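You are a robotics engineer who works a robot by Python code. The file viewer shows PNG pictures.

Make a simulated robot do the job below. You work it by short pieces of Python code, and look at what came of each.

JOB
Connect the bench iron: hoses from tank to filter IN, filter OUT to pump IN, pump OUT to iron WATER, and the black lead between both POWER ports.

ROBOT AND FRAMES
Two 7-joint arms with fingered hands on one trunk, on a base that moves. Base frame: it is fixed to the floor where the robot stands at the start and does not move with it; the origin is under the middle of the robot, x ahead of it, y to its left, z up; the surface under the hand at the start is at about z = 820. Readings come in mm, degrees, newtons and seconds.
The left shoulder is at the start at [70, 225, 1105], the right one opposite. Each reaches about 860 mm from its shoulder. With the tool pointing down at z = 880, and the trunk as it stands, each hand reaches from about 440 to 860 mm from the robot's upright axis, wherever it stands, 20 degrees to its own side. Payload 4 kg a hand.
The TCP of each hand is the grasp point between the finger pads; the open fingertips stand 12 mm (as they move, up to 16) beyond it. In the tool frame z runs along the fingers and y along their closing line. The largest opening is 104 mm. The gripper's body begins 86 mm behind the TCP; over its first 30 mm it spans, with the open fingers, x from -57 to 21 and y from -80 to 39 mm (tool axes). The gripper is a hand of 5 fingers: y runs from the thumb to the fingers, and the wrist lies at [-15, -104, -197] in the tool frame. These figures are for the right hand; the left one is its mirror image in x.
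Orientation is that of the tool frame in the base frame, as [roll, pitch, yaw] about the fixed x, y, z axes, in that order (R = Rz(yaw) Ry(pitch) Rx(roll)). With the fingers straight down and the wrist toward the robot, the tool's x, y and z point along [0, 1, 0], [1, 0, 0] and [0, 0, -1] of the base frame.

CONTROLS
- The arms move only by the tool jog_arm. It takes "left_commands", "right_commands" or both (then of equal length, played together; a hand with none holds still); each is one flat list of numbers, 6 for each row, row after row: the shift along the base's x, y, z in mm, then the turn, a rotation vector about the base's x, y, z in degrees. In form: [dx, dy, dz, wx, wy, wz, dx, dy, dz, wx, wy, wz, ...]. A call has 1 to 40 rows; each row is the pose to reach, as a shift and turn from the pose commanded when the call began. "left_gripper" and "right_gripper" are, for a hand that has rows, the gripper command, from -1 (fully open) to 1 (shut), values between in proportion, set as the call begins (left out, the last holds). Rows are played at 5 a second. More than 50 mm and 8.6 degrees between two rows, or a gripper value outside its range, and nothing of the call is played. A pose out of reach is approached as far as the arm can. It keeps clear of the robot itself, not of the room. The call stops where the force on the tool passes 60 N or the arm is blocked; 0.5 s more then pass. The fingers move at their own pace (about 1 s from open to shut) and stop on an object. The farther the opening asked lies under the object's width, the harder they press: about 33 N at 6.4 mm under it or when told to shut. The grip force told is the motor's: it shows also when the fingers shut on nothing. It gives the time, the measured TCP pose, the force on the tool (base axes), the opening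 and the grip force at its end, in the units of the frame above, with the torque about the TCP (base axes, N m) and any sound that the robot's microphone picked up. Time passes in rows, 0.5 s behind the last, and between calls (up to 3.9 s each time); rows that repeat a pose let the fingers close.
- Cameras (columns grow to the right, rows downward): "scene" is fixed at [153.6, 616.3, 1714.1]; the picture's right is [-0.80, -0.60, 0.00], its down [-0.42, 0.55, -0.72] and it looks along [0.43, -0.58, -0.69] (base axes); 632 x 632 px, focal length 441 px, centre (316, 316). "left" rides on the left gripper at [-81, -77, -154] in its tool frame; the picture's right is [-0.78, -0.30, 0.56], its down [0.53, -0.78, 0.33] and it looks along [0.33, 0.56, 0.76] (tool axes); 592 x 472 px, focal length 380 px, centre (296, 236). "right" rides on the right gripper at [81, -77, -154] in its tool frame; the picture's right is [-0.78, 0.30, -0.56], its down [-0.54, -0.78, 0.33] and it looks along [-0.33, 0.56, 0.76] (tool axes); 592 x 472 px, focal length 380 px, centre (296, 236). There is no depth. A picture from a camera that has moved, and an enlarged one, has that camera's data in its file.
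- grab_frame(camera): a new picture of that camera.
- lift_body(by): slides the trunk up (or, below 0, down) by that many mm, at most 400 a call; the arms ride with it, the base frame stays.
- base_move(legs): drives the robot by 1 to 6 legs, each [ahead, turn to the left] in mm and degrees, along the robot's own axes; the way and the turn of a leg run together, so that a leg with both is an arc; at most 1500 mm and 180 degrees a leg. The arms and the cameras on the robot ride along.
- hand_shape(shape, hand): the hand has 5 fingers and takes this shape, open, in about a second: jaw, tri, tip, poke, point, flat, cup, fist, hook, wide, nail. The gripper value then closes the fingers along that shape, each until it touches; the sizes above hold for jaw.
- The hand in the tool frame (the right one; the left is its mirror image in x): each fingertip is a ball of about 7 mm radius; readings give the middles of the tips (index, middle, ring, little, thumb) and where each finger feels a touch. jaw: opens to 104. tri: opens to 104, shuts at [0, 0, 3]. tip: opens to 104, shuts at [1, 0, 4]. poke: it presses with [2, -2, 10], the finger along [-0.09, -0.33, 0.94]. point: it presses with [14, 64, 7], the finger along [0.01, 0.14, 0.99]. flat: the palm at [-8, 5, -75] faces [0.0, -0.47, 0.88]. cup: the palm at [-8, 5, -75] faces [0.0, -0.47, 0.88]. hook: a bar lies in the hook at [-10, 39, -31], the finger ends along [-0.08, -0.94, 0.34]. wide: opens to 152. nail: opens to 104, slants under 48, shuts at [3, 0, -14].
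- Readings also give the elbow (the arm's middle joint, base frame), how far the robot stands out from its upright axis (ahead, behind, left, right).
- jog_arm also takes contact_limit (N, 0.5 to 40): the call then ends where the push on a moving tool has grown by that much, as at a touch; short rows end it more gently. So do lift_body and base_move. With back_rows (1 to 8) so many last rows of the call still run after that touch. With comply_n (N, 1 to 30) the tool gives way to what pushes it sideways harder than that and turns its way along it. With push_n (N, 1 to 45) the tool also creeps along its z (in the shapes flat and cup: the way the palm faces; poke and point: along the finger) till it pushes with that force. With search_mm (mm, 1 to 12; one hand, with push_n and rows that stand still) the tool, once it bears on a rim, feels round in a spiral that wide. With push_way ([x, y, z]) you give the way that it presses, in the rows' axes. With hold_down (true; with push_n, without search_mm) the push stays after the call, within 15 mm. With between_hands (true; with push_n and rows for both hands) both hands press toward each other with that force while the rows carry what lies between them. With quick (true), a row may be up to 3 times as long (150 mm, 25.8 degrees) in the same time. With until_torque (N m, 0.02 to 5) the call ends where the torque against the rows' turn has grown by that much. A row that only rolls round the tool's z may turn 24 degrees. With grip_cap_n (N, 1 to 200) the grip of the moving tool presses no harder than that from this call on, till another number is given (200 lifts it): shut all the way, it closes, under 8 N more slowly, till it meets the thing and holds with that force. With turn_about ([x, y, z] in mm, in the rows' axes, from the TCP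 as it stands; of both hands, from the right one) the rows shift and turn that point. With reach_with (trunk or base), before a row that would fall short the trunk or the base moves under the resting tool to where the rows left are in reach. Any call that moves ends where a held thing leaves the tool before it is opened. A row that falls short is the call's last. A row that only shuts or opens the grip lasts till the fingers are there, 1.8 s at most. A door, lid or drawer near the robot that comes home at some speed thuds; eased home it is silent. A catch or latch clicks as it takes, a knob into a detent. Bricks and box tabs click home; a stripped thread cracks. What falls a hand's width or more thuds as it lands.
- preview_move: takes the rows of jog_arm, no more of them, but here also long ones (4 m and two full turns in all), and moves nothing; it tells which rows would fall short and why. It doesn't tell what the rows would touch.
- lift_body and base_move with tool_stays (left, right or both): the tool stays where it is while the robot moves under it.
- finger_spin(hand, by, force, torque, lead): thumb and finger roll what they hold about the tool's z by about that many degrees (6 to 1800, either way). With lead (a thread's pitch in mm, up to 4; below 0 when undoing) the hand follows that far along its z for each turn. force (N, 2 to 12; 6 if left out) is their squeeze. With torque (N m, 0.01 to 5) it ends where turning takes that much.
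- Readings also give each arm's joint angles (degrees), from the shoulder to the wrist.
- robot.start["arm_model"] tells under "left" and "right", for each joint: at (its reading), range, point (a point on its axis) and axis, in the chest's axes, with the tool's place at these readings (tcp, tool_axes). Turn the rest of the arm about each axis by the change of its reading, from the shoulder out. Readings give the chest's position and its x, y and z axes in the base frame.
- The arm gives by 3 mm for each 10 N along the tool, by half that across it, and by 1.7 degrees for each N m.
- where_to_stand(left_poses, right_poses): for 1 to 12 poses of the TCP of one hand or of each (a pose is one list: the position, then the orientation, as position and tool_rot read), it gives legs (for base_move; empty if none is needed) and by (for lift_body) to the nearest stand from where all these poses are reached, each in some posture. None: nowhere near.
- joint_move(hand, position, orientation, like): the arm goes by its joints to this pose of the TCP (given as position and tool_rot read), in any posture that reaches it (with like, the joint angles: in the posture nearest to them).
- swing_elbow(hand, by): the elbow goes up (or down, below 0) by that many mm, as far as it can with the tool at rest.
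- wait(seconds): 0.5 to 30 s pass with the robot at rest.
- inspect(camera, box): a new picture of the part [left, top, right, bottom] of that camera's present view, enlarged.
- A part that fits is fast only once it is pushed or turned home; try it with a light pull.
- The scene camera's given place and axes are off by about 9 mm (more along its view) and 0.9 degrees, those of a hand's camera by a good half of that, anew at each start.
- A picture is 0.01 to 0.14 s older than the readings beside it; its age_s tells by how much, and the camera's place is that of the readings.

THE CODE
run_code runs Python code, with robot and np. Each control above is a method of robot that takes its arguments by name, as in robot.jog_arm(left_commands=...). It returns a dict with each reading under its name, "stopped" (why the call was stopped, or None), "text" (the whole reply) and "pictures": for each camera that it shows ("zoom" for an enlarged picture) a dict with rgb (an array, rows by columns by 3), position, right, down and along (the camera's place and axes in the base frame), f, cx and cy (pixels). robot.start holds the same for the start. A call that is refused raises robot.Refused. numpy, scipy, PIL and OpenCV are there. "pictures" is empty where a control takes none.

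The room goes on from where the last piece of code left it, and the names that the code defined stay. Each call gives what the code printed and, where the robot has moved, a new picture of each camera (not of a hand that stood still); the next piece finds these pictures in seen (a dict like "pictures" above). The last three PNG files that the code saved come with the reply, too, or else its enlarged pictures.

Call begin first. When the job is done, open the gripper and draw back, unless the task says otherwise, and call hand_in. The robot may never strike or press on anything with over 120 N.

Request:
begin()

```text
The code runs in /workdir/runs/start0.
clock: 0.0
left_position: [519.5, 108.9, 1105.1]
left_tool_rot: [179.9, 0.0, 90.0]
left_contact_force: [-0.1, -0.8, -0.7]
left_ft_torque: [0.03, -0.01, 0.03]
left_gripper_width: 103.8
left_finger_force: 0.2
left_shape: jaw
left_fingertips: [[-6.1, 57.7, 3.8], [11.4, 59.0, 4.3], [27.8, 60.0, -0.5], [42.6, 56.8, -19.1], [-0.5, -58.3, 1.9]]
left_joint angles: [89.2, 27.9, -51.0, 107.6, 61.4, -115.2, 61.6]
left_elbow: [370.4, 364.7, 1113.9]
right_position: [484.5, -387.9, 1169.3]
right_tool_rot: [-180.0, 0.1, 90.0]
right_contact_force: [0.6, 0.2, -0.3]
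right_ft_torque: [0.0, 0.02, 0.02]
right_gripper_width: 103.7
right_finger_force: 0.1
right_shape: jaw
right_fingertips: [[5.8, 58.1, 2.7], [-10.7, 58.5, 4.7], [-27.9, 59.3, 0.0], [-43.6, 56.9, -19.4], [0.4, -60.0, 1.8]]
right_joint angles: [-2.7, 121.8, 25.3, 99.9, 112.0, -68.7, 23.2]
right_elbow: [95.7, -501.6, 1280.5]
trunk travel left (down, up): [-600.0, 340.0]
robot x, y, heading: [2.3, -0.9, 0.1]
stands out: [596.0, 270.0, 441.0, 578.0]
chest position: [0.9, 1.1, 1104.7]
chest axes: [[1.0, 0.0, -0.0002], [0.0, 1.0, 0.0001], [0.0002, -0.0001, 1.0]]
at 0 s; pictures: scene, right, left
```

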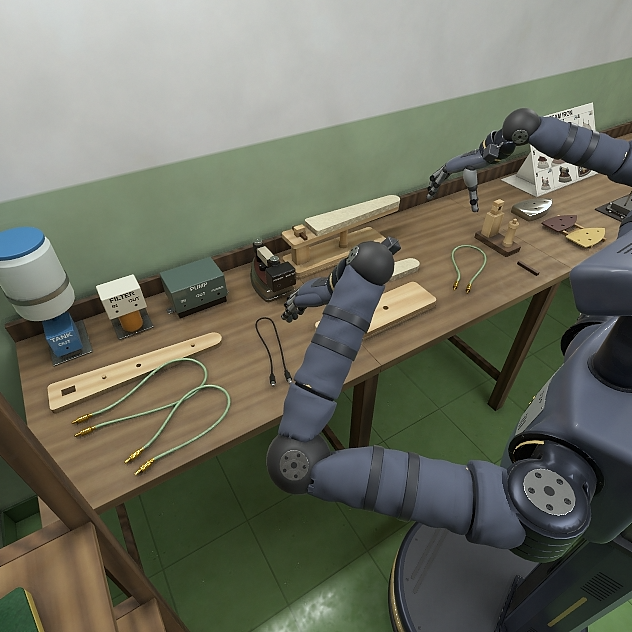

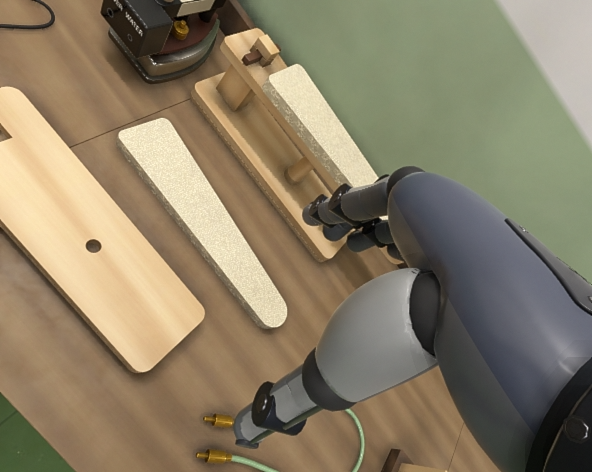

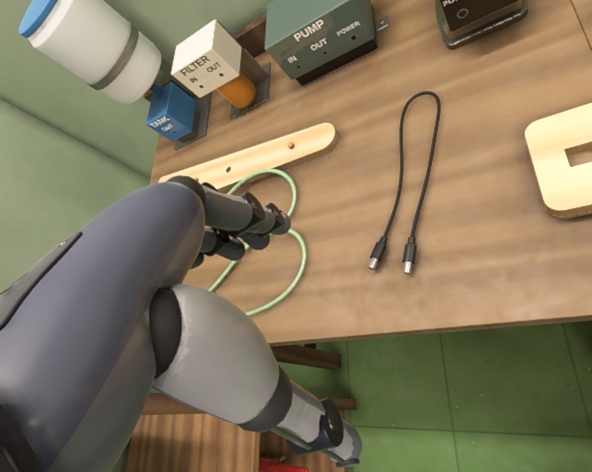

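```python
import numpy as np, cv2, json
from PIL import Image
print(robot.start.keys())
for k,v in robot.start['pictures'].items():
    print(k,{a:(b if a!='rgb' else b.shape) for a,b in v.items()})
print(robot.start['arm_model'])
r=robot.inspect(camera='scene',box=[20,250,240,400])
Image.fromarray(r['pictures']['zoom']['rgb']).save('a.png')
print(r['text'])
r=robot.inspect(camera='scene',box=[40,330,310,500])
Image.fromarray(r['pictures']['zoom']['rgb']).save('b.png')
r=robot.inspect(camera='scene',box=[220,220,330,330])
Image.fromarray(r['pictures']['zoom']['rgb']).save('c.png')
```

```text
dict_keys(['stopped', 'text', 'clock', 'left_position', 'left_tool_rot', 'left_contact_force', 'left_ft_torque', 'left_gripper_width', 'left_finger_force', 'left_shape', 'left_fingertips', 'left_joint angles', 'left_elbow', 'right_position', 'right_tool_rot', 'right_contact_force', 'right_ft_torque', 'right_gripper_width', 'right_finger_force', 'right_shape', 'right_fingertips', 'right_joint angles', 'right_elbow', 'trunk travel left (down, up)', 'robot x, y, heading', 'stands out', 'chest position', 'chest axes', 'pictures', 'arm_model'])
scene {'position': array([ 153.6,  616.3, 1714.1]), 'right': array([-0.799 , -0.6013,  0.    ]), 'down': array([-0.4158,  0.5526, -0.7223]), 'along': array([ 0.4343, -0.5772, -0.6916]), 'f': 441.2, 'cx': 316.0, 'cy': 316.0, 'age_s': 0.026, 'rgb': (632, 632, 3)}
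right {'position': array([ 407.7, -306.7, 1323.5]), 'right': array([ 0.2983, -0.7755,  0.5564]), 'down': array([-0.7748, -0.5372, -0.3333]), 'along': array([ 0.5574, -0.3316, -0.7611]), 'f': 379.7, 'cx': 296.0, 'cy': 236.0, 'age_s': 0.04, 'rgb': (472, 592, 3)}
left {'position': array([ 443.5,   24.5, 1260.6]), 'right': array([-0.2958, -0.7758, -0.5575]), 'down': array([-0.7776,  0.5345, -0.3312]), 'along': array([ 0.5549,  0.3355, -0.7613]), 'f': 379.7, 'cx': 296.0, 'cy': 236.0, 'age_s': 0.027, 'rgb': (472, 592, 3)}
{'left': {'at': [89.22, 27.86, -51.02, 107.56, 61.38, -115.17, 61.6], 'range': [[-66.0, 170.0], [-23.0, 147.0], [-147.0, 147.0], [2.0, 144.0], [-164.0, 164.0], [-115.0, 115.0], [-172.0, 172.0]], 'point': [[69.8, 155.1, 0.1], [69.8, 225.1, 0.1], [157.3, 271.4, -1.1], [369.0, 365.6, 8.6], [396.8, 291.4, 71.6], [415.3, 123.6, 197.8], [448.4, 123.6, 153.9]], 'axis': [[0.0, -1.0, 0.0001], [0.0134, 0.0001, 0.9999], [-0.884, -0.4673, 0.0119], [0.2836, -0.5562, -0.7811], [-0.0877, 0.7961, -0.5988], [-0.7024, -0.4756, -0.5295], [-0.602, 0.0001, 0.7985]], 'slides': [False, False, False, False, False, False, False], 'tcp': [519.7, 108.5, 0.6], 'tool_axes': [[0.0, 1.0, -0.0001], [1.0, 0.0, 0.0002], [0.0002, -0.0001, -1.0]]}, 'right': {'at': [-2.73, 121.83, 25.33, 99.86, 112.0, -68.7, 23.23], 'range': [[-66.0, 170.0], [-23.0, 147.0], [-147.0, 147.0], [2.0, 144.0], [-164.0, 164.0], [-115.0, 115.0], [-172.0, 172.0]], 'point': [[69.8, -154.9, 0.1], [69.8, -224.9, 0.1], [72.3, -309.0, 52.3], [96.5, -500.7, 180.4], [189.6, -480.2, 214.2], [379.8, -402.7, 261.7], [412.9, -402.6, 217.8]], 'axis': [[0.0, -1.0, 0.0001], [-0.9989, 0.0, 0.0475], [0.025, -0.8495, 0.5269], [-0.3909, 0.4768, 0.7873], [0.9022, 0.3678, 0.2252], [0.3154, -0.9188, 0.2373], [0.6018, 0.0003, -0.7986]], 'slides':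 [False, False, False, False, False, False, False], 'tcp': [484.2, -387.6, 64.5], 'tool_axes': [[-0.0005, 1.0, 0.0001], [1.0, 0.0005, 0.0], [0.0, 0.0001, -1.0]]}}
2.87 times; it has an f, cx and cy of its own
at 0 s; pictures: a.png, b.png, c.png
```

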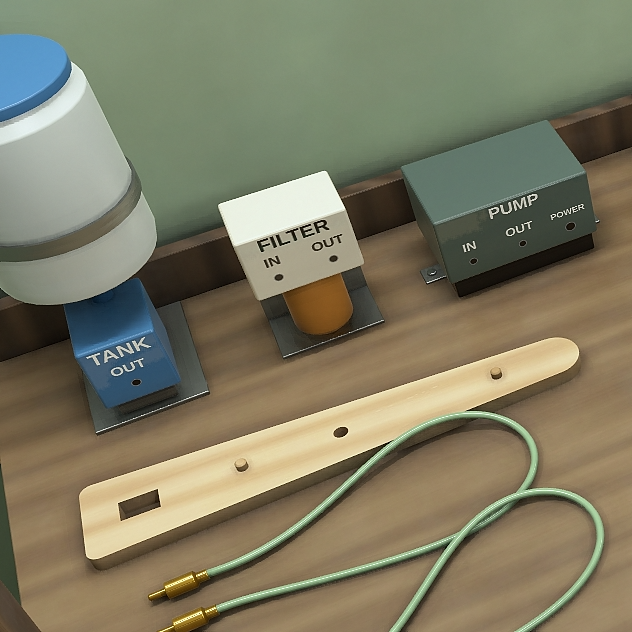

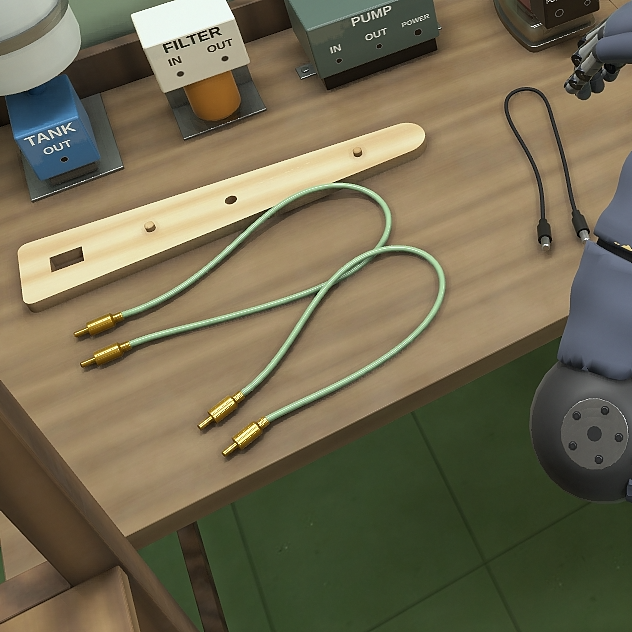

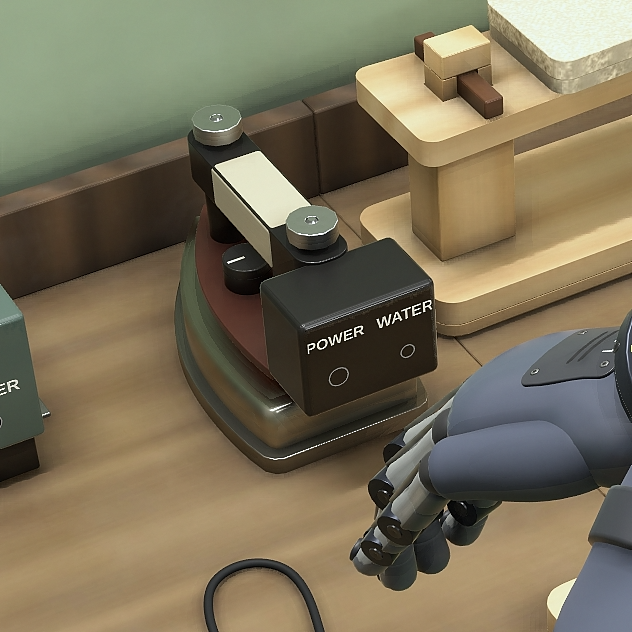

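```python
from scipy.spatial.transform import Rotation as Rot
np.set_printoptions(precision=1,suppress=True,linewidth=160)
def ray(c,u,v):
    d=np.array(c['along'])+np.array(c['right'])*(u-c['cx'])/c['f']+np.array(c['down'])*(v-c['cy'])/c['f']
    return np.array(c['position'],float),d/np.linalg.norm(d)
def onz(c,u,v,z=820):
    p,d=ray(c,u,v); return p+d*(z-p[2])/d[2]
def proj(c,P):
    q=np.array(P,float)-np.array(c['position']); w=q@np.array(c['along'])
    return np.array([c['cx']+c['f']*(q@np.array(c['right']))/w,c['cy']+c['f']*(q@np.array(c['down']))/w])
def tri(obs):
    A=np.zeros((3,3));b=np.zeros(3)
    rs=[ray(*o) for o in obs]
    for p,d in rs:
        M=np.eye(3)-np.outer(d,d);A+=M;b+=M@p
    P=np.linalg.solve(A,b)
    return P,np.array([np.linalg.norm(np.cross(P-p,d)) for p,d in rs])
def zoom(cam,box,name=None):
    r=robot.inspect(camera=cam,box=[int(round(b)) for b in box]); c=r['pictures']['zoom']
    if name: Image.fromarray(c['rgb']).save(name)
    return c
S0=robot.start['pictures']['scene'];L0=robot.start['pictures']['left'];R0=robot.start['pictures']['right']
def sb(u,v): return (40+u*270/632, 280+v*270/632)
zb=zoom('scene',[40,280,310,550])
def plen(c,pts,z=825):
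    P=np.array([onz(c,u,v,z) for u,v in pts]); return np.sum(np.linalg.norm(np.diff(P,axis=0),axis=1)),P
l,P=plen(zb,[(76,334),(120,316),(180,287),(230,245),(280,205),(330,186),(370,195),(389,225),(378,255),(325,287),(230,311),(130,345),(82,366)]);print('A',l,P[[0,1,-2,-1]])
l,P=plen(zb,[(199,428),(240,396),(280,350),(325,287),(370,253),(410,250),(438,268),(440,300),(410,340),(340,385),(268,420),(224,455)]);print('B',l,P[[0,1,-2,-1]])
zc=zoom('scene',[420,220,520,320],'a.png')
l,P=plen(S0,[(453,289),(459,278),(453,258),(457,248),(470,246),(483,251),(485,262),(472,281),(467,293)]);print('C',l,P[[0,1,-2,-1]])
l,P=plen(zb,[(546,249),(542,222),(538,175),(518,135),(506,105),(522,89),(545,100),(556,140),(574,205),(587,240)]);print('K',l,P[[0,1,-2,-1]])
print('tank',tri([(S0,20+136/2.873,215+382/2.873),(L0,170,135)]))
print('fin',tri([(S0,20+279/2.873,215+277/2.873),(L0,201,86)]))
print('fout',tri([(S0,20+333/2.873,215+258/2.873),(L0,222,74)]))
print('pin',tri([(S0,20+473/2.873,215+261/2.873),(L0,300,69)]))
print('pout',tri([(S0,20+523/2.873,215+243/2.873),(L0,325,55)]))
print('ppow',tri([(S0,20+570/2.873,215+226/2.873),(L0,353,38)]))
print('ipow',tri([(S0,220+338/5.745,220+377/5.745),(L0,462,13)]))
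print('iwat',tri([(S0,220+407/5.745,220+351/5.745),(R0,132,36)]))
for uv in [(98,510),(380,372),(550,285),(15,345),(230,272)]: print(uv,onz(S0,*uv))
zoom('left',[130,0,400,180],'b.png')
zoom('left',[340,200,460,300],'c.png')
```

```text
A 729.4640576676077 [[948.8 501.6 825. ]
 [932.6 463.2 825. ]
 [894.8 476.6 825. ]
 [911.2 518.1 825. ]]
B 603.4368622773204 [[765.8 489.4 825. ]
 [762.5 446.2 825. ]
 [721.4 445.9 825. ]
 [725.4 491.8 825. ]]
C 582.7240867212022 [[ 444.3 -479.3  825. ]
 [ 451.9 -541.6  825. ]
 [ 412.6 -552.2  825. ]
 [ 401.8 -487.4  825. ]]
K 519.7561675825735 [[644.4 141.5 825. ]
 [671.9 116.4 825. ]
 [659.3  77.  825. ]
 [617.  105.9 825. ]]
tank (array([1133.7,  388.3,  865.1]), array([3.4, 3.4]))
fin (array([1094.2,  248.4,  914.4]), array([4.7, 4.7]))
fout (array([1078.8,  200.8,  911.8]), array([4.6, 4.6]))
pin (array([1032.9,   86.4,  847.4]), array([2.9, 2.9]))
pout (array([1009.8,   39.1,  851.4]), array([3.5, 3.5]))
ppow (array([992.1,  -9.7, 852. ]), array([5.1, 5.1]))
ipow (array([ 846.8, -120.1,  883. ]), array([5.5, 5.5]))
iwat (array([ 835.5, -156.5,  886.7]), array([10.4, 10.4]))
(98, 510) [726.2 583.4 820. ]
(380, 372) [456.8 -62.1 820. ]
(550, 285) [ 209.1 -688.1  820. ]
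(15, 345) [1305.4  458.2  820. ]
(230, 272) [1064.9 -127.   820. ]
at 0 s; pictures: a.png, b.png, c.png
```

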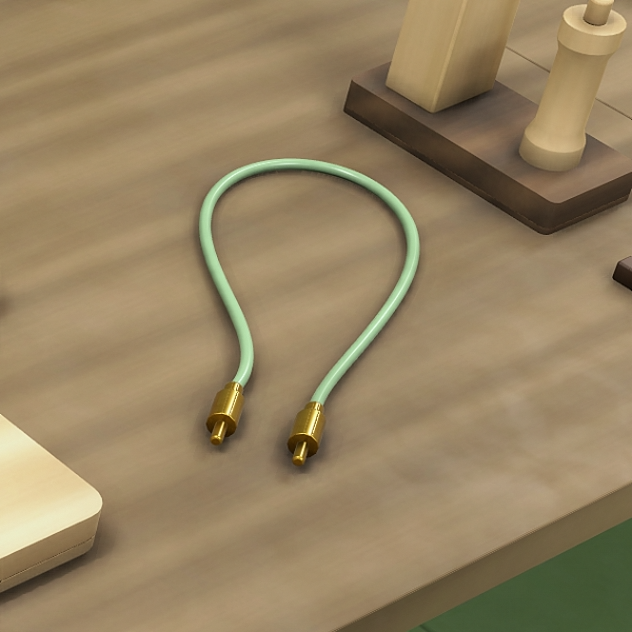

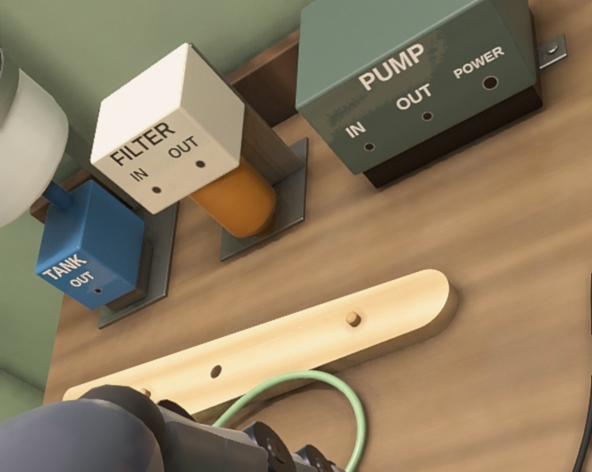

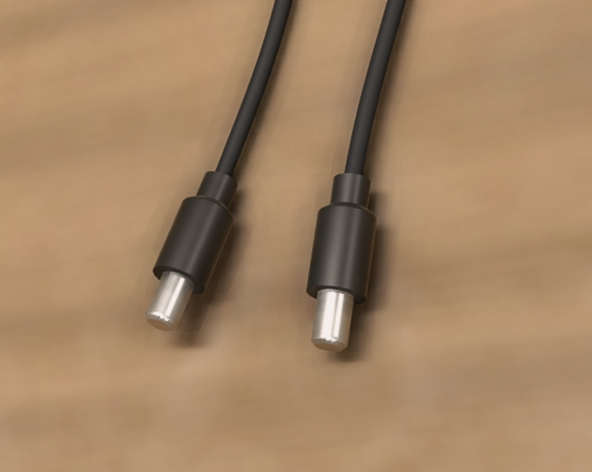

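```python
ims=[]
for sh in ['tri','tip']:
    r=robot.hand_shape(shape=sh,hand='right')
    print(sh,r['right_fingertips'],r['right_gripper_width'])
    r=robot.jog_arm(right_commands=[0]*6*6,right_gripper=0.7)
    print(sh,r['right_fingertips'],r['right_gripper_width'])
    ims.append(robot.grab_frame(camera='right')['pictures']['right']['rgb'])
    c=zoom('scene',[410,120,520,230]); ims.append(cv2.resize(c['rgb'],(472,472)))
    r=robot.jog_arm(right_commands=[0]*6*6,right_gripper=-1)
Image.fromarray(np.vstack([np.hstack(ims[:2]),np.hstack(ims[2:])])).save('a.png')
print(r['text'])
```

```text
tri [[8.0, 57.9, 2.9], [-8.9, 59.7, 5.4], [-24.9, -6.8, -50.4], [-35.8, -9.4, -55.7], [0.4, -60.0, 1.8]] 102.0
tri [[8.9, 15.4, 4.3], [-8.9, 13.9, 4.1], [-25.0, -7.1, -55.3], [-36.8, -8.3, -61.2], [0.4, -15.9, 3.4]] 14.9
tip [[1.2, 58.4, 2.6], [-9.2, -3.3, -41.7], [-25.0, -7.1, -55.3], [-36.8, -8.3, -61.2], [-0.5, -60.3, 1.1]] 97.8
tip [[0.2, 14.0, 3.9], [-9.6, -2.9, -47.4], [-25.2, -7.9, -56.2], [-35.1, -8.8, -62.6], [0.1, -15.5, 2.5]] 14.3
clock: 15.8
left_position: [519.5, 108.9, 1105.1]
left_tool_rot: [179.9, 0.0, 90.0]
left_contact_force: [0.3, 0.7, 0.1]
left_mean force: [-0.09, -0.07, -0.06]
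left_ft_torque: [0.0, -0.01, 0.02]
left_gripper_width: 103.8
left_finger_force: 0.0
left_shape: jaw
left_fingertips: [[-6.1, 57.7, 3.8], [11.4, 59.0, 4.3], [27.8, 60.0, -0.5], [42.6, 56.8, -19.1], [-0.5, -58.3, 1.9]]
left_joint angles: [89.2, 27.9, -51.0, 107.6, 61.4, -115.2, 61.6]
left_elbow: [370.4, 364.7, 1113.9]
right_position: [484.5, -388.0, 1169.3]
right_tool_rot: [-180.0, 0.1, 90.0]
right_contact_force: [0.4, -0.7, 0.5]
right_mean force: [0.07, 0.05, -0.02]
right_ft_torque: [0.0, 0.0, -0.03]
right_gripper_width: 94.8
right_finger_force: 0.1
right_shape: tip
right_fingertips: [[-0.3, 55.4, 3.0], [-9.6, -2.9, -47.4], [-25.2, -7.9, -56.2], [-35.1, -8.8, -62.6], [-0.1, -59.0, 1.2]]
right_joint angles: [-2.7, 121.8, 25.3, 99.9, 112.0, -68.7, 23.2]
right_elbow: [95.7, -501.6, 1280.5]
right joints allow a turn about the tool's z of: [110.0, -110.0]
trunk travel left (down, up): [-600.0, 340.0]
robot x, y, heading: [2.3, -0.9, 0.1]
stands out: [596.0, 270.0, 441.0, 578.0]
chest position: [0.9, 1.1, 1104.7]
chest axes: [[1.0, 0.0, -0.0001], [0.0, 1.0, 0.0001], [0.0001, -0.0001, 1.0]]
at 16 s; pictures: scene, right, a.png
```

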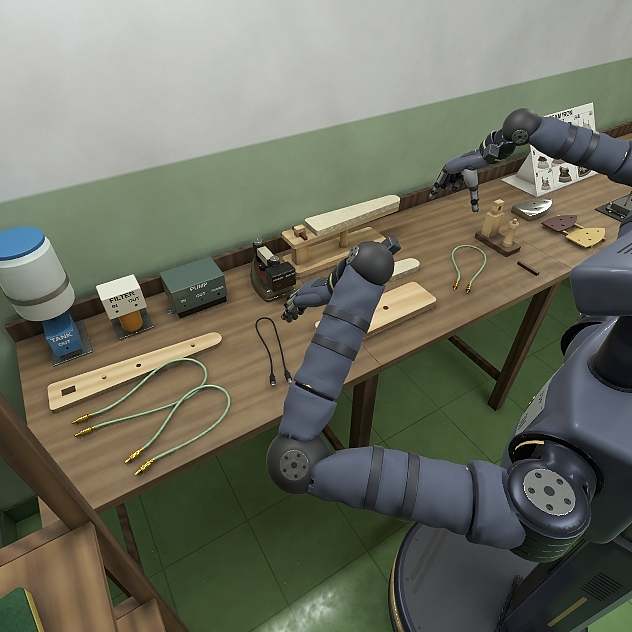

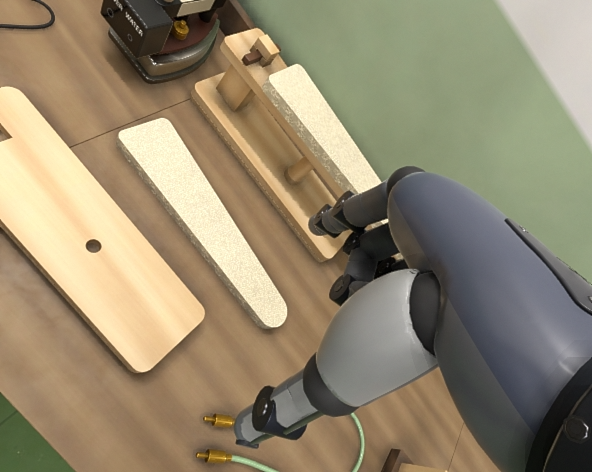

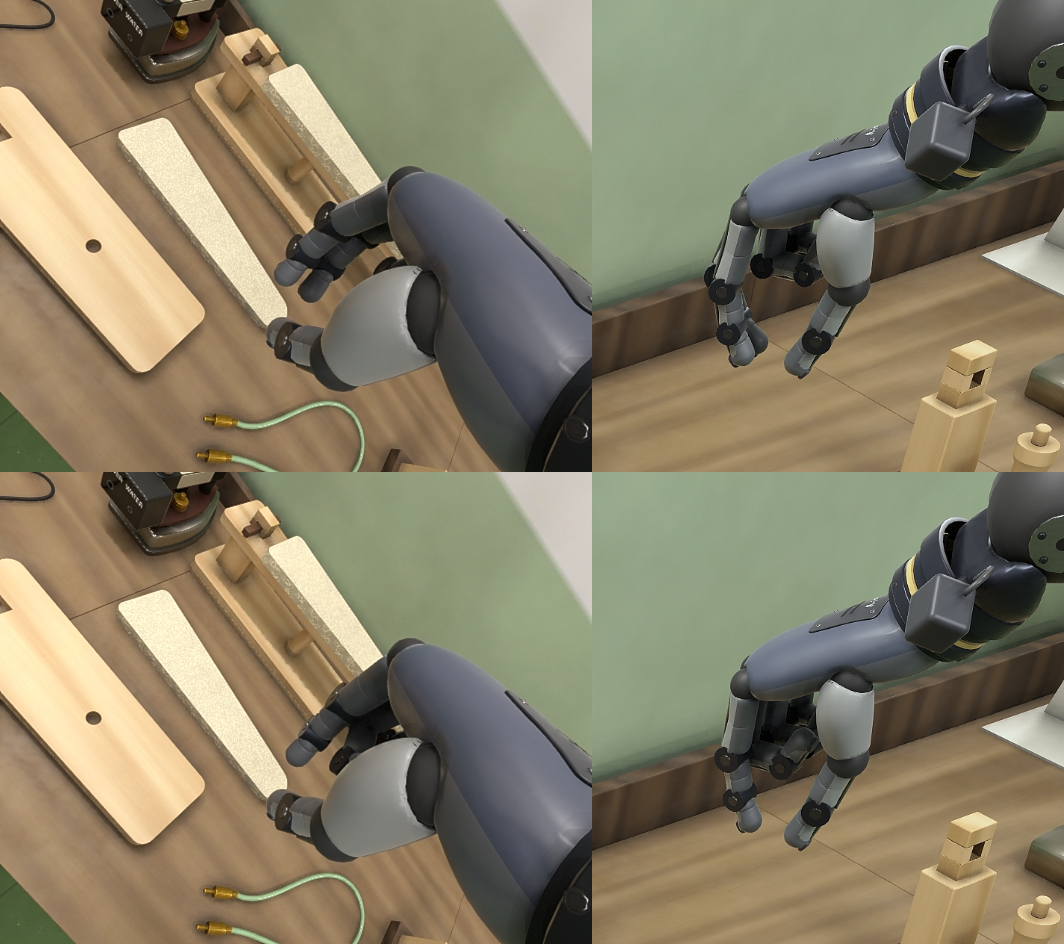

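```python
from scipy.optimize import least_squares
AM=robot.start['arm_model']
ST={'r':r}
def upd(r): ST['r']=r; return r
def rpy2R(e): return Rot.from_euler('xyz',e,degrees=True).as_matrix()
def R2rpy(R): return Rot.from_matrix(R).as_euler('xyz',degrees=True)
def rv(v): return Rot.from_rotvec(np.array(v,float),degrees=True).as_matrix()
def pose(h,r=None):
    r=r or ST['r']; return np.array(r[h+'_position'],float),rpy2R(r[h+'_tool_rot'])
def fk(h,q,allp=False):
    m=AM[h];R=np.eye(3);t=np.zeros(3);pts=[]
    for i in range(7):
        a=np.array(m['axis'][i]);a=a/np.linalg.norm(a);p=np.array(m['point'][i])
        pts.append(R@p+t)
        Ri=Rot.from_rotvec(a*np.radians(q[i]-m['at'][i])).as_matrix()
        t=t+R@(p-Ri@p);R=R@Ri
    P=R@np.array(m['tcp'])+t;RR=R@np.array(m['tool_axes']).T
    return (P,RR,np.array(pts)) if allp else (P,RR)
def ik(h,P,R,q0=None,n=8,seed=0):
    m=AM[h];lo,hi=np.array(m['range']).T;mid=(lo+hi)/2;rng=np.random.default_rng(seed);out=[]
    def f(q):
        p,rr=fk(h,q);return np.r_[p-P,200*Rot.from_matrix(rr@R.T).as_rotvec(),0.5*((q-mid)/((hi-lo)/2))**5]
    for k in range(n):
        x0=np.clip(q0,lo+1,hi-1) if (q0 is not None and k==0) else rng.uniform(lo*0.8+mid*0.2,hi*0.8+mid*0.2)
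        s=least_squares(f,x0,bounds=(lo,hi),max_nfev=60)
        e=np.linalg.norm(s.fun[:6]); out.append((e,s.x,np.min(np.minimum(s.x-lo,hi-s.x))))
    out.sort(key=lambda o:(o[0]>2,-o[2] if o[0]<=2 else o[0]))
    return out
def Rtool(psi,tilt=0,lean=0):
    # psi: heading of tool y (deg, base); tilt: turn about tool y (z toward +x); lean: turn about tool x
    R=rv([0,0,psi])@np.array([[0,1,0],[1,0,0],[0,0,-1.]]).T
    return R@rv([lean,0,0])@rv([0,tilt,0])
import time
t0=time.time()
# chest frame, robot square to the bench; port 780 ahead, 240 below the chest
for h,psi,sg in [('left',-90,1),('left',90,-1),('right',-90,1),('right',90,-1)]:
    for tilt in [0,40]:
        for y in [-250,0,250]:
            o=ik(h,np.array([700,y,-230.]),Rtool(psi,sg*tilt),n=4)[0]
            print(h,psi,tilt,y,round(o[0],1),o[1],round(o[2]))
print(time.time()-t0)
```

```text
left -90 0 -250 72.7 [ 85.3 -23.  -90.1  14.5 -61.1  50.9 117.9] 0
left -90 0 0 10.7 [  88.5   -7.5 -114.5    7.2  -29.4   75.8   98.3] 5
left -90 0 250 11.8 [  88.6   14.5 -114.4    7.2  -29.    88.9   80.6] 5
left -90 40 -250 4.4 [ 82.1 -23.  -90.   25.6  85.1 -31.8 -55.7] 0
left -90 40 0 0.0 [  97.2   19.8 -115.2   74.6  -80.5   18.   130. ] 32
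left -90 40 250 0.0 [ 61.2  44.8 -53.2  74.  -85.5  53.5  89.4] 61
left 90 0 -250 195.7 [ 54.  -23.  -46.4  57.5 164.   96.  -56.1] 0
left 90 0 0 43.9 [ 75.3 -23.  -23.2  23.6 164.  106.5 -68.8] 0
left 90 0 250 0.0 [ 69.6 -10.9  10.2  36.  128.  103.7 -96.9] 11
left 90 40 -250 112.1 [  79.2  -23.   -90.    44.4 -148.7   85.2  -15.4] 0
left 90 40 0 0.0 [  68.4  -12.   -65.9   49.2    2.7 -105.   148.3] 10
left 90 40 250 0.0 [  89.1   29.9 -104.4   83.  -139.5   90.5  -16.3] 24
right -90 0 -250 0.0 [ 69.7 -10.9  10.3  35.8 127.9 103.7 -96.8] 11
right -90 0 0 44.0 [ 75.4 -23.  -23.1  23.5 164.  106.4 -68.8] 0
right -90 0 250 195.8 [ 54.  -23.  -46.3  57.5 164.   96.  -56.1] 0
right -90 40 -250 0.1 [  87.8   30.2 -102.3   82.9 -140.8   91.3  -17.3] 23
right -90 40 0 0.0 [  68.   -12.2  -65.    49.2    1.7 -104.9  147.8] 10
right -90 40 250 112.1 [ 79.2 -23.  -90.   44.4  31.3 -85.2 164.6] 0
right 90 0 -250 11.8 [  88.7    8.2  115.2    7.2  -78.7  -92.8 -104.9] 5
right 90 0 0 10.6 [ 89.  -13.5 124.3   7.2 -86.9 -79.2 -87.4] 5
right 90 0 250 72.6 [ 85.3 -23.  -89.9  14.4 -61.3  50.9 117.9] 0
right 90 40 -250 0.0 [ 61.3  44.9 -53.3  73.9 -85.4  53.5  89.3] 62
right 90 40 0 0.0 [  95.    20.7 -111.4   74.6  -84.3   20.3  131. ] 36
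right 90 40 250 4.3 [ 82.1 -23.  -90.   25.6  85.1 -31.8 -55.7] 0
28.80777072906494
at 16 s; pictures: none, as the robot has not moved
```

```python
def rows_to(P0,R0,P1,R1,step=35,astep=6,hold=0,minn=1):
    d=np.array(P1,float)-P0; w=Rot.from_matrix(R1@R0.T).as_rotvec(degrees=True)
    n=int(max(minn,np.ceil(np.linalg.norm(d)/step),np.ceil(np.linalg.norm(w)/astep)))
    rows=[np.r_[d*k/n,w*k/n] for k in range(1,n+1)]
    return rows+[rows[-1]]*hold
def flat(rows): return [float(x) for r_ in rows for x in r_]
def brief(h,r=None):
    r=r or ST['r']
    print(h,'p',r[h+'_position'],'rot',r[h+'_tool_rot'],'F',r.get(h+'_mean force',r[h+'_contact_force']),'w',r[h+'_gripper_width'],'gf',r[h+'_finger_force'],'q',r[h+'_joint angles'],'stop',r['stopped'])
def goto(h,P,R=None,step=35,astep=6,hold=1,show=True,**kw):
    P0,R0=pose(h); R=R0 if R is None else R
    rows=rows_to(P0,R0,P,R,step,astep,hold)
    if len(rows)>40: raise Exception('too long %d'%len(rows))
    r=upd(robot.jog_arm(**{h+'_commands':flat(rows)},**kw))
    if show: brief(h)
    return r
def prev(h,P,R,step=60,astep=12):
    P0,R0=pose(h); rows=rows_to(P0,R0,P,R,step,astep)
    return robot.preview_move(**{h+'_commands':flat(rows)})['text']
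def grab(cam,name=None):
    c=robot.grab_frame(camera=cam)['pictures'][cam]
    if name: Image.fromarray(c['rgb']).save(name)
    return c
Rl=Rtool(45)
print(prev('left',[400,250,1200],Rl))
r=goto('left',[400,250,1200],Rl)
L1=grab('left')
zoom('scene',[0,380,252,632],'a.png');
```

```text
every row is in reach
left fingertips at the last pose, as now bent (base frame): [[446.0, 286.0, 1197.0], [434.0, 299.0, 1196.0], [423.0, 312.0, 1200.0], [410.0, 320.0, 1219.0], [359.0, 208.0, 1198.0]]
left p [403.3, 251.6, 1198.7] rot [-179.9, 0.0, 134.8] F [-0.3, -0.5, -0.3] w 103.8 gf 0.1 q [148.4, 48.5, -100.6, 113.8, 101.3, -115.7, 99.5] stop None
at 21 s; pictures: scene, left, a.png
```

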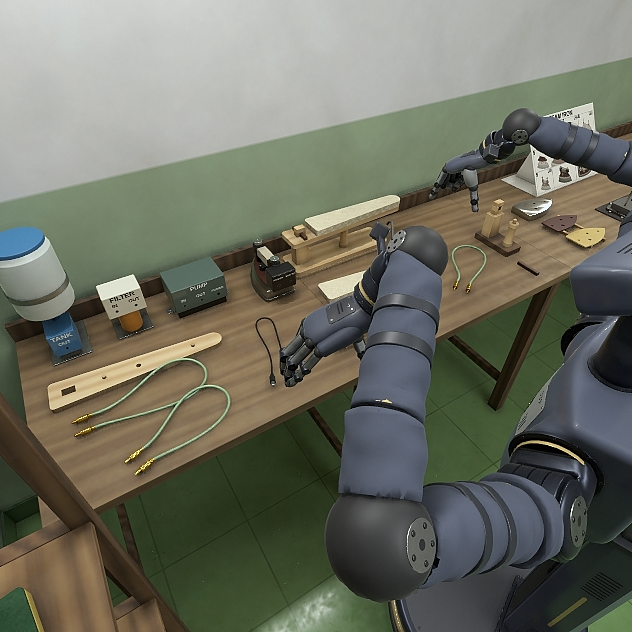

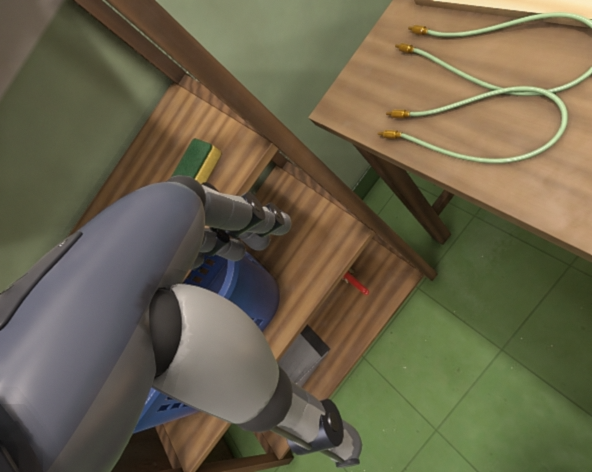

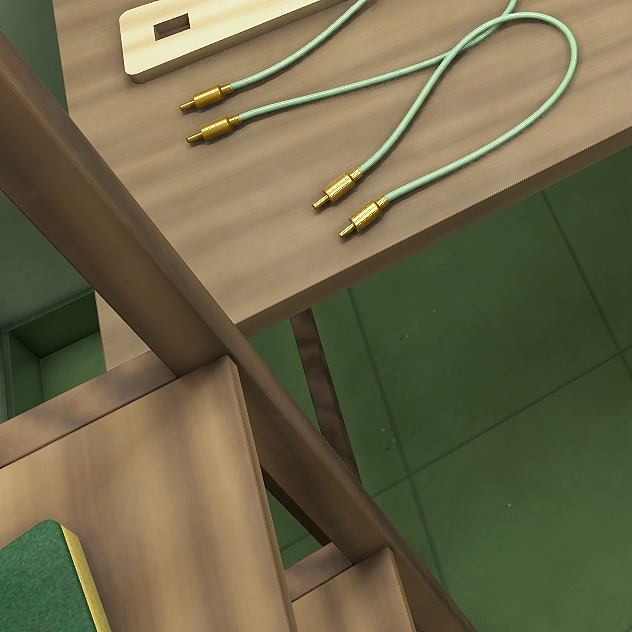

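```python
e=[onz(L1,310,119),onz(L1,591,260),onz(L0,300,336),onz(L0,590,317),onz(R0,0,389),onz(R0,75,471),onz(S0,98,510),onz(S0,550,285)]
print(np.array(e))
E=np.array(e)[:,:2];u,s,vt=np.linalg.svd(E-E.mean(0));T=vt[0]*np.sign(vt[0][1]);N=np.array([T[1],-T[0]])
PSI=np.degrees(np.arctan2(N[1],N[0]));print(PSI)
N=np.r_[N,0];T=np.r_[T,0];Z=np.array([0,0,1.])
def B(P): return np.array([P@N,P@T,P[2]])
def W(n,t,z): return n*N+t*T+z*Z
for p in e: print(B(p))
print('rack foot',B(onz(L1,433,279,0)),B(onz(L1,291,461,0)))
print('leg',B(onz(L1,443,242,0)),B(onz(S0,495,408,0)))
print('shelf corner',B(tri([(L1,276,148),(S0,92,522)])[0]),B(tri([(L1,373,233),(S0,155,598)])[0]))
print('mid leg',B(onz(S0,365,378,780)))
for nm,o in dict(B1=[(L1,399,115),(S0,222*0.427+40,280+411*0.427)],B2=[(L1,392,134),(S0,247*0.427+40,280+436*0.427)],A1=[(L1,420,30),(S0,101*0.427+40,280+325*0.427)],A2=[(L1,406,48),(S0,107*0.427+40,280+355*0.427)]).items():
    P,er=tri(o);print(nm,B(P),er)
print(ST['r']['text'])
zoom('left',[370,0,592,177],'a.png');
```

```text
[[ 760.9  645.9  820. ]
 [ 561.9  148.   820. ]
 [ 622.4  265.9  820. ]
 [ 499.3  -28.2  820. ]
 [ 412.5 -285.3  820. ]
 [ 370.4 -389.6  820. ]
 [ 726.2  583.4  820. ]
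 [ 209.1 -688.1  820. ]]
-21.590299503803575
[469.8 880.5 820. ]
[468.  344.4 820. ]
[480.9 476.3 820. ]
[474.6 157.5 820. ]
[ 488.5 -113.5  820. ]
[ 487.8 -226.   820. ]
[460.5 809.7 820. ]
[ 447.6 -562.9  820. ]
rack foot [379.1 780.3   0. ] [-478.7  777.2    0. ]
leg [509. 835.   0.] [ 489.1 -688.8   -0. ]
shelf corner [376.4 799.9 921. ] [371.2 803.5 482.5]
mid leg [475.9 133.8 780. ]
B1 [554.  716.  800.2] [1.5 1.5]
B2 [517.2 703.1 799.4] [0.8 0.8]
A1 [718.7 797.2 799.7] [0.5 0.5]
A2 [677.7 798.7 800.2] [0.1 0.1]
clock: 20.3
left_position: [403.3, 251.6, 1198.7]
left_tool_rot: [-179.9, 0.0, 134.8]
left_contact_force: [-0.3, -0.5, -0.3]
left_ft_torque: [-0.01, 0.02, -0.02]
left_gripper_width: 103.8
left_finger_force: 0.1
left_shape: jaw
left_fingertips: [[-6.1, 57.7, 3.8], [11.4, 59.0, 4.3], [27.8, 60.0, -0.5], [42.6, 56.8, -19.1], [-0.5, -58.3, 1.9]]
left_joint angles: [148.4, 48.5, -100.6, 113.8, 101.3, -115.7, 99.5]
left_elbow: [196.1, 457.2, 1301.4]
right_position: [485.0, -388.7, 1169.3]
right_tool_rot: [-179.9, 0.1, 90.0]
right_contact_force: [-0.5, 0.2, 0.5]
right_ft_torque: [-0.01, 0.01, -0.02]
right_gripper_width: 94.8
right_finger_force: 0.0
right_shape: tip
right_fingertips: [[-0.3, 55.4, 3.0], [-9.6, -2.9, -47.4], [-25.2, -7.9, -56.2], [-35.1, -8.8, -62.6], [-0.1, -59.0, 1.2]]
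right_joint angles: [-2.8, 121.8, 25.3, 99.9, 112.0, -68.7, 23.2]
right_elbow: [95.7, -501.6, 1280.5]
left joints allow a turn about the tool's z of: [180.0, -70.0]
trunk travel left (down, up): [-600.0, 340.0]
robot x, y, heading: [2.3, -0.9, 0.1]
stands out: [550.0, 270.0, 528.0, 579.0]
chest position: [1.2, 0.1, 1105.0]
chest axes: [[1.0, 0.0, -0.0008], [0.0, 1.0, 0.0001], [0.0008, -0.0001, 1.0]]
at 23 s; pictures: a.png
```

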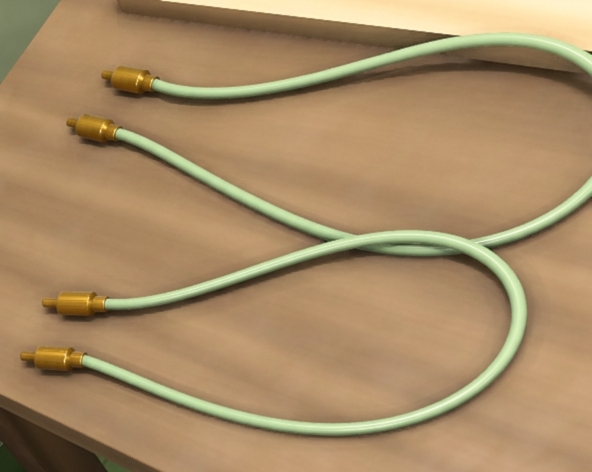

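```python
from scipy.interpolate import splprep,splev
def slen(c,pts,z):
    P=np.array([onz(c,u,v,z) for u,v in pts]); tck,_=splprep(P[:,:2].T,s=0); Q=np.array(splev(np.linspace(0,1,300),tck)).T
    return np.sum(np.linalg.norm(np.diff(Q,axis=0),axis=1)),np.array([B(p) for p in P])
for z in [805,825]:
    l,P=slen(zc,[(216,442),(235,385),(246,350),(228,295),(206,230),(225,182),(285,164),(360,180),(408,225),(405,280),(360,345),(317,403),(298,463)],z);print('C',l,P[[0,1,6,-2,-1]])
    print('A',slen(zb,[(76,334),(120,316),(180,287),(230,245),(280,205),(330,186),(370,195),(389,225),(378,255),(325,287),(230,311),(130,345),(82,366)],z)[0])
    print('B',slen(zb,[(199,428),(240,396),(280,350),(325,287),(370,253),(410,250),(438,268),(440,300),(410,340),(340,385),(268,420),(224,455)],z)[0])
print(B(tri([(zc,224,408),(R0,222,420)])[0]),B(tri([(zc,307,430),(R0,216,456)])[0]))
def skew(a): return np.array([[0,-a[2],a[1]],[a[2],0,-a[0]],[-a[1],a[0],0]])
_K={h:[(np.array(a)/np.linalg.norm(a),skew(np.array(a)/np.linalg.norm(a)),np.array(p)) for a,p in zip(AM[h]['axis'],AM[h]['point'])] for h in AM}
def fkj(h,q):
    m=AM[h];R=np.eye(3);t=np.zeros(3);pts=[];ax=[]
    for i,(a,K,p) in enumerate(_K[h]):
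        pts.append(R@p+t);ax.append(R@a);th=np.radians(q[i]-m['at'][i])
        Ri=np.eye(3)+np.sin(th)*K+(1-np.cos(th))*K@K
        t=t+R@(p-Ri@p);R=R@Ri
    P=R@np.array(m['tcp'])+t;RR=R@np.array(m['tool_axes']).T;pts=np.array(pts);ax=np.array(ax)
    return P,RR,pts,np.vstack([np.cross(ax,P-pts).T,200*ax.T])
def ik(h,P,R,q0=None,n=6,seed=0):
    lo,hi=np.array(AM[h]['range']).T;mid=(lo+hi)/2;hw=(hi-lo)/2;rng=np.random.default_rng(seed);out=[]
    for k in range(n):
        q=np.array(q0,float) if (q0 is not None and k==0) else mid+hw*rng.uniform(-.7,.7,7)
        for it in range(70):
            p,rr,pts,J=fkj(h,q);e=np.r_[P-p,200*cv2.Rodrigues(R@rr.T)[0].ravel()]
            Ji=J.T@np.linalg.inv(J@J.T+100*np.eye(6));dq=np.degrees(Ji@e)
            if it<60: dq+=(np.eye(7)-np.linalg.pinv(J)@J)@(-15*((q-mid)/hw)**3)
            q=np.clip(q+dq*min(1,20/max(1e-6,np.abs(dq).max())),lo,hi)
        out.append((np.linalg.norm(e),q,np.min(np.minimum(q-lo,hi-q)),pts[3]))
    out.sort(key=lambda o:(o[0]>2,-o[2] if o[0]<=2 else o[0]))
    return out
def Rplug(head,tilt=40,roll=0,pitch=0):
    # right hand, pin on the index side; head = pin heading in the base frame; roll>0 brings the wrist up / right
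    return rv([0,0,head])@rv([0,-pitch,0])@rv([roll,0,0])@Rtool(-90,tilt)
Rt=Rplug(0,40,40);print(Rt@np.array([-15,-104,-197]),Rt@np.array([81,-77,-154]),Rt@np.array([np.cos(.698),0,np.sin(.698)]))
for (n_,t_,hd) in [(200,400,30),(200,400,45),(250,400,30),(250,400,45),(200,450,45),(200,400,60)]:
    for roll in [20,45]:
        Rb=rv([0,0,hd]);P=Rb.T@(np.array([885,785,860.])-np.array([n_,t_,1105]))
        o=ik('right',P,Rb.T@Rplug(0,40,roll),n=4)[0]
        print(n_,t_,hd,roll,round(o[0],1),o[1],round(o[2]),Rb@o[3]+np.array([n_,t_,1105]))
```

```text
C 600.1674615685292 [[ 599.2 -302.6  805. ]
 [ 627.3 -343.2  805. ]
 [ 756.9 -508.9  805. ]
 [ 594.9 -368.5  805. ]
 [ 566.1 -325.9  805. ]]
A 752.1608213495015
B 622.5244036868577
C 586.9639094495432 [[ 584.2 -282.1  825. ]
 [ 611.7 -321.8  825. ]
 [ 738.4 -483.8  825. ]
 [ 580.  -346.5  825. ]
 [ 551.8 -304.9  825. ]]
A 735.6134487535379
B 608.8290037597458
[ 625.9 -324.2  801.6] [ 593.3 -350.9  797.5]
[-138.1  -11.1  175.1] [-36.9 -50.3 179.8] [ 1. -0.  0.]
200 400 30 20 107.8 [ 71.6 -23.   17.5  22.  117.3  89.9 -18. ] 0 [ 580.   496.4 1078.1]
200 400 30 45 47.5 [ 81.9 -23.   67.    5.2  84.2  66.   -4.7] 0 [ 584.5  491.6 1069.2]
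200 400 45 20 3.1 [ 80.9 -17.   62.6   9.2  76.9  84.8 -13. ] 6 [ 586.3  566.5 1068.2]
200 400 45 45 15.7 [ 58.8 -23.   29.1  56.7 123.7  80.7 -28. ] 0 [516.2 567.7 961.1]
250 400 30 20 142.3 [ 70.8 -23.   27.2  24.2 104.9  90.6 -17.6] 0 [ 627.6  497.  1067.4]
250 400 30 45 66.8 [ 60.  -23.   -5.9  41.2 146.9  85.7 -10.3] 0 [593.3 489.2 970.2]
250 400 45 20 47.6 [ 66.3 -23.   29.1  37.1 103.9  93.5 -23.6] 0 [577.9 579.2 997.6]
250 400 45 45 8.0 [ 49.8 -23.   12.6  67.4 132.5  90.2 -24.4] 0 [544.  552.5 922.8]
200 450 45 20 18.5 [ 64.  -23.   34.8  46.5 100.7  88.8 -33.7] 0 [525.7 625.  984.8]
200 450 45 45 3.7 [ 51.4 -23.   25.1  71.5 128.6  85.4 -35.8] 0 [500.5 603.6 927.6]
200 400 60 20 0.0 [ 68.1 -19.5  56.4  55.1  86.2  82.5 -37.3] 3 [496.7 653.3 997.4]
200 400 60 45 0.0 [ 58.3 -21.6  48.8  77.6 116.1  78.3 -42.9] 1 [472.7 637.9 952.1]
at 23 s; pictures: none, as the robot has not moved
```

```python
def RplugL(head,tilt=45,roll=0,pitch=0):
    # left hand, pin on the little-finger side (+x)
    return Rplug(head,tilt,roll,pitch)
for (n_,t_,hd) in [(150,400,0),(150,400,20),(200,400,0),(200,350,20),(200,350,0),(200,300,20)]:
    Rb=rv([0,0,hd]);C=np.array([n_,t_,1105.])
    for nm,P_,R_ in [('tank r0',[885,785,860.],RplugL(0,45,0)),('tank r25',[885,785,860.],RplugL(0,45,25)),('fin',[895,640,905.],RplugL(0,45,0)),('pick',[517,703,810.],RplugL(107,45,0))]:
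        o=ik('left',Rb.T@(np.array(P_)-C),Rb.T@R_,n=4)[0]
        print(n_,t_,hd,nm,round(o[0],1),o[1],round(o[2]),Rb@o[3]+C)
```

```text
150 400 0 tank r0 0.0 [ 70.1  46.6 -66.   45.7 -56.4  56.2  53.7] 44 [ 448.5  852.2 1031.1]
150 400 0 tank r25 0.0 [ 75.7  48.1 -75.6  60.5 -85.9  50.7  71.9] 59 [ 448.6  857.8 1051.7]
150 400 0 fin 0.0 [ 76.7  42.9 -74.7  65.  -69.4  43.4  81.1] 63 [ 469.2  835.4 1051.5]
150 400 0 pick 0.0 [ -5.8  -6.2 -14.1 134.2 -59.8 -96.8 -13.3] 10 [206.2 584.4 777.2]
150 400 20 tank r0 30.1 [  71.3   -0.4   11.    22.    42.3  -74.2 -135.5] 20 [ 443.   760.2 1072.1]
150 400 20 tank r25 4.9 [  78.3   -2.6  -12.3   12.2   41.3  -62.  -136.7] 10 [ 456.4  724.7 1085.7]
150 400 20 fin 0.0 [ 82.7  -2.4 -70.7  17.  -62.6  55.9  56.4] 15 [ 457.1  716.8 1069.7]
150 400 20 pick 0.0 [  5.3  -8.7 -32.5 119.3 -57.1 -97.4 -11. ] 14 [203.4 594.5 783.4]
200 400 0 tank r0 0.0 [ 64.6  57.8 -65.1  64.9 -57.1  50.3  60.2] 63 [ 446.3  894.6 1030.5]
200 400 0 tank r25 0.0 [ 71.5  57.4 -73.   76.8 -91.   49.8  80.4] 65 [ 455.4  893.  1049.1]
200 400 0 fin 0.0 [ 75.5  51.8 -76.4  81.  -74.3  39.2  90.4] 63 [ 483.2  872.5 1054.6]
200 400 0 pick 0.0 [-15.2  -5.3 -17.2 142.  -62.4 -96.2 -11.9] 2 [202.4 588.6 783.5]
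200 350 20 tank r0 10.0 [ 81.3   7.9 -64.3   2.  -57.7  72.4  32.4] 0 [ 462.3  760.9 1044.8]
200 350 20 tank r25 0.0 [  71.    16.3  -46.7   39.4   73.4  -65.  -124.9] 37 [ 451.   764.5 1013.5]
200 350 20 fin 0.0 [ 79.5  17.9 -75.4  47.9 -63.7  50.8  68. ] 41 [ 456.7  771.3 1051.6]
200 350 20 pick 0.0 [ -1.8  -3.2 -25.8 130.4 -52.2 -94.3 -15.9] 14 [205.2 562.4 775.7]
200 350 0 tank r0 0.0 [ 65.4  57.2 -63.7  54.8 -53.2  57.3  52. ] 53 [ 449.9  842.7 1032.4]
200 350 0 tank r25 0.0 [ 71.   59.1 -71.5  70.2 -84.3  51.3  69.8] 64 [ 447.4  848.6 1050.5]
200 350 0 fin 0.0 [ 72.6  54.6 -71.5  76.7 -68.5  43.9  80.9] 67 [ 468.6  833.3 1049.3]
200 350 0 pick 0.2 [-15.5  -1.6  -6.1 144.  -51.6 -93.6 -14.7] 0 [200.8 564.  781.9]
200 300 20 tank r0 29.6 [ 78.1  23.1 -75.9  24.9 -47.5  63.5  39.6] 23 [ 470.2  701.9 1056.7]
200 300 20 tank r25 0.0 [ 87.   -3.5 106.5  21.1 114.6  67.6  17.9] 19 [ 499.   647.1 1082.3]
200 300 20 fin 0.0 [ 79.7  18.1 -72.5  39.3 -60.8  56.9  59.7] 37 [ 456.3  722.6 1053.9]
200 300 20 pick 0.0 [ -0.    1.5 -17.8 130.8 -43.3 -92.4 -18. ] 13 [205.5 544.3 775. ]
at 23 s; pictures: none, as the robot has not moved
```

```python
for (n_,t_,hd,zc_) in [(180,350,75,1105),(150,400,75,1105),(150,400,60,1105),(150,450,60,1105),(150,400,90,1105),(150,400,75,1200),(170,430,65,1200)]:
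    Rb=rv([0,0,hd]);C=np.array([n_,t_,zc_*1.])
    for nm,P_,R_ in [('tank r0',[885,785,860.],Rplug(0,40,0)),('tank r25',[885,785,860.],Rplug(0,40,25)),('tank r45',[885,785,860.],Rplug(0,40,45)),('fin',[895,640,905.],Rplug(0,40,30)),('pick',[517,703,810.],Rplug(107,40,0))]:
        o=ik('right',Rb.T@(np.array(P_)-C),Rb.T@R_,n=4)[0]
        print(n_,t_,hd,zc_,nm,round(o[0],1),o[1],round(o[2]),Rb@o[3]+C)
```

```text
180 350 75 1105 tank r0 0.0 [ 76.    5.6  70.4  24.5  62.7  92.  -28.7] 23 [ 547.1  653.7 1032.8]
180 350 75 1105 tank r25 0.0 [ 74.7  -7.9  75.6  60.8  79.3  72.1 -40.1] 15 [ 472.6  674.3 1023.1]
180 350 75 1105 tank r45 0.0 [  78.9   61.8  -86.3   77.6   55.1  -84.  -148.6] 23 [ 731.3  451.  1073.1]
180 350 75 1105 fin 0.0 [-33.4 124.9   1.6  96.7 -94.5  68.7  32.9] 22 [ 707.6  406.2 1252.3]
180 350 75 1105 pick 10.6 [-13.7  23.6 -12.5 143.1 164.   82.8 -85.6] 0 [526.1 275.  805.2]
150 400 75 1105 tank r0 0.0 [ 73.1   1.7  73.1  43.1  62.   83.1 -39.8] 25 [ 495.4  707.6 1014.8]
150 400 75 1105 tank r25 0.0 [ 74.4  -6.2  78.2  68.4  81.9  68.  -49.3] 17 [ 452.4  721.6 1020.4]
150 400 75 1105 tank r45 0.0 [  73.7   70.2  -80.7   82.4   54.2  -82.3 -152. ] 20 [ 711.3  452.5 1071.7]
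150 400 75 1105 fin 0.0 [-21.2 119.2 -10.1  98.4 -99.1  67.7  28.3] 28 [ 684.6  407.2 1245.5]
150 400 75 1105 pick 48.5 [170.  109.5 147.  144.  164.   81.5 -38.7] 0 [681.1 325.4 983.6]
150 400 60 1105 tank r0 21.2 [ 80.4   3.3  53.1   2.   77.5  95.3 -20.1] 0 [ 532.3  631.2 1028.7]
150 400 60 1105 tank r25 0.0 [ 74.1 -13.3  66.9  47.3  82.9  75.1 -35.5] 10 [ 487.   649.9 1023.7]
150 400 60 1105 tank r45 0.0 [ 70.1 -18.3  66.9  67.1 105.3  67.4 -45.3] 5 [ 456.3  653.2 1003.8]
150 400 60 1105 fin 0.0 [-50.4 137.1  18.5  87.6 -90.6  65.2  26.4] 10 [ 671.   412.8 1247.4]
150 400 60 1105 pick 46.3 [ -6.8  23.5 -19.3 140.3 164.   79.6 -93. ] 0 [481.9 269.7 800.6]
150 450 60 1105 tank r0 0.0 [ 72.7  -8.6  63.2  35.2  67.   86.9 -36.9] 14 [ 510.8  688.1 1015.9]
150 450 60 1105 tank r25 0.0 [ 68.2 -16.6  62.   64.   91.   75.1 -47.1] 6 [463.6 698.  994.5]
150 450 60 1105 tank r45 0.0 [ 65.6 -19.2  64.2  78.9 112.3  70.6 -54.6] 4 [446.8 697.4 982.1]
150 450 60 1105 fin 0.0 [-42.6 131.   12.2  95.6 -95.6  64.7  27.7] 16 [ 674.5  415.9 1253.6]
150 450 60 1105 pick 39.5 [170.  129.5 147.  144.  164.   77.5 -66.3] 0 [583.5 255.6 887.3]
150 400 90 1105 tank r0 0.0 [ 71.2  11.2  82.4  61.6  61.6  73.3 -50.1] 34 [ 458.8  773.3 1004.4]
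150 400 90 1105 tank r25 0.0 [ 84.    7.8  96.4  80.1  73.1  53.6 -58.8] 31 [ 439.7  792.  1068.9]
150 400 90 1105 tank r45 0.0 [  -8.4  108.7  -26.2   91.3 -105.6   57.2   39.4] 38 [ 690.3  501.8 1198.8]
150 400 90 1105 fin 0.0 [127.4  23.4 114.6 103.6  42.1  15.1 -70.5] 32 [ 522.9  709.7 1277.8]
150 400 90 1105 pick 64.1 [  77.4  -23.   138.8  144.  -164.    97.6  125.8] 0 [ 258.2  768.  1023. ]
150 400 75 1200 tank r0 0.0 [ 66.1   9.2  71.1  25.4  67.6  83.2 -25.8] 23 [ 531.3  678.4 1075.5]
150 400 75 1200 tank r25 0.0 [ 65.3  -3.7  79.2  60.8  86.2  63.1 -41.1] 19 [ 461.7  701.3 1065.4]
150 400 75 1200 tank r45 0.0 [  62.4   65.6  -80.5   75.8   50.3  -71.9 -147.4] 25 [ 703.5  467.1 1131.6]
150 400 75 1200 fin 0.0 [ -42.6  117.8   -2.3   94.5 -105.    58.3   38. ] 23 [ 698.2  448.2 1299.4]
150 400 75 1200 pick 0.0 [ -5.7  64.9 -49.2 133.4 157.7  73.1 -30.1] 6 [ 667.2  331.5 1045.8]
170 430 65 1200 tank r0 0.0 [ 66.   -2.6  65.9  27.2  68.3  84.5 -25.4] 20 [ 535.6  673.3 1073.1]
170 430 65 1200 tank r25 0.0 [ 60.1 -13.9  65.6  62.   93.   68.6 -39.7] 9 [ 468.3  683.  1045.4]
170 430 65 1200 tank r45 0.0 [ 55.9 -16.8  66.5  77.3 117.7  63.2 -49.3] 6 [ 447.5  676.2 1026.8]
170 430 65 1200 fin 0.0 [104.7  -7.2 130.5  96.6  61.2  18.1 -68.3] 16 [ 515.7  700.9 1271.1]
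170 430 65 1200 pick 0.0 [ -5.2  52.9 -48.  133.2 156.5  70.9 -46.2] 8 [631.1 285.5 988.7]
at 23 s; pictures: none, as the robot has not moved
```

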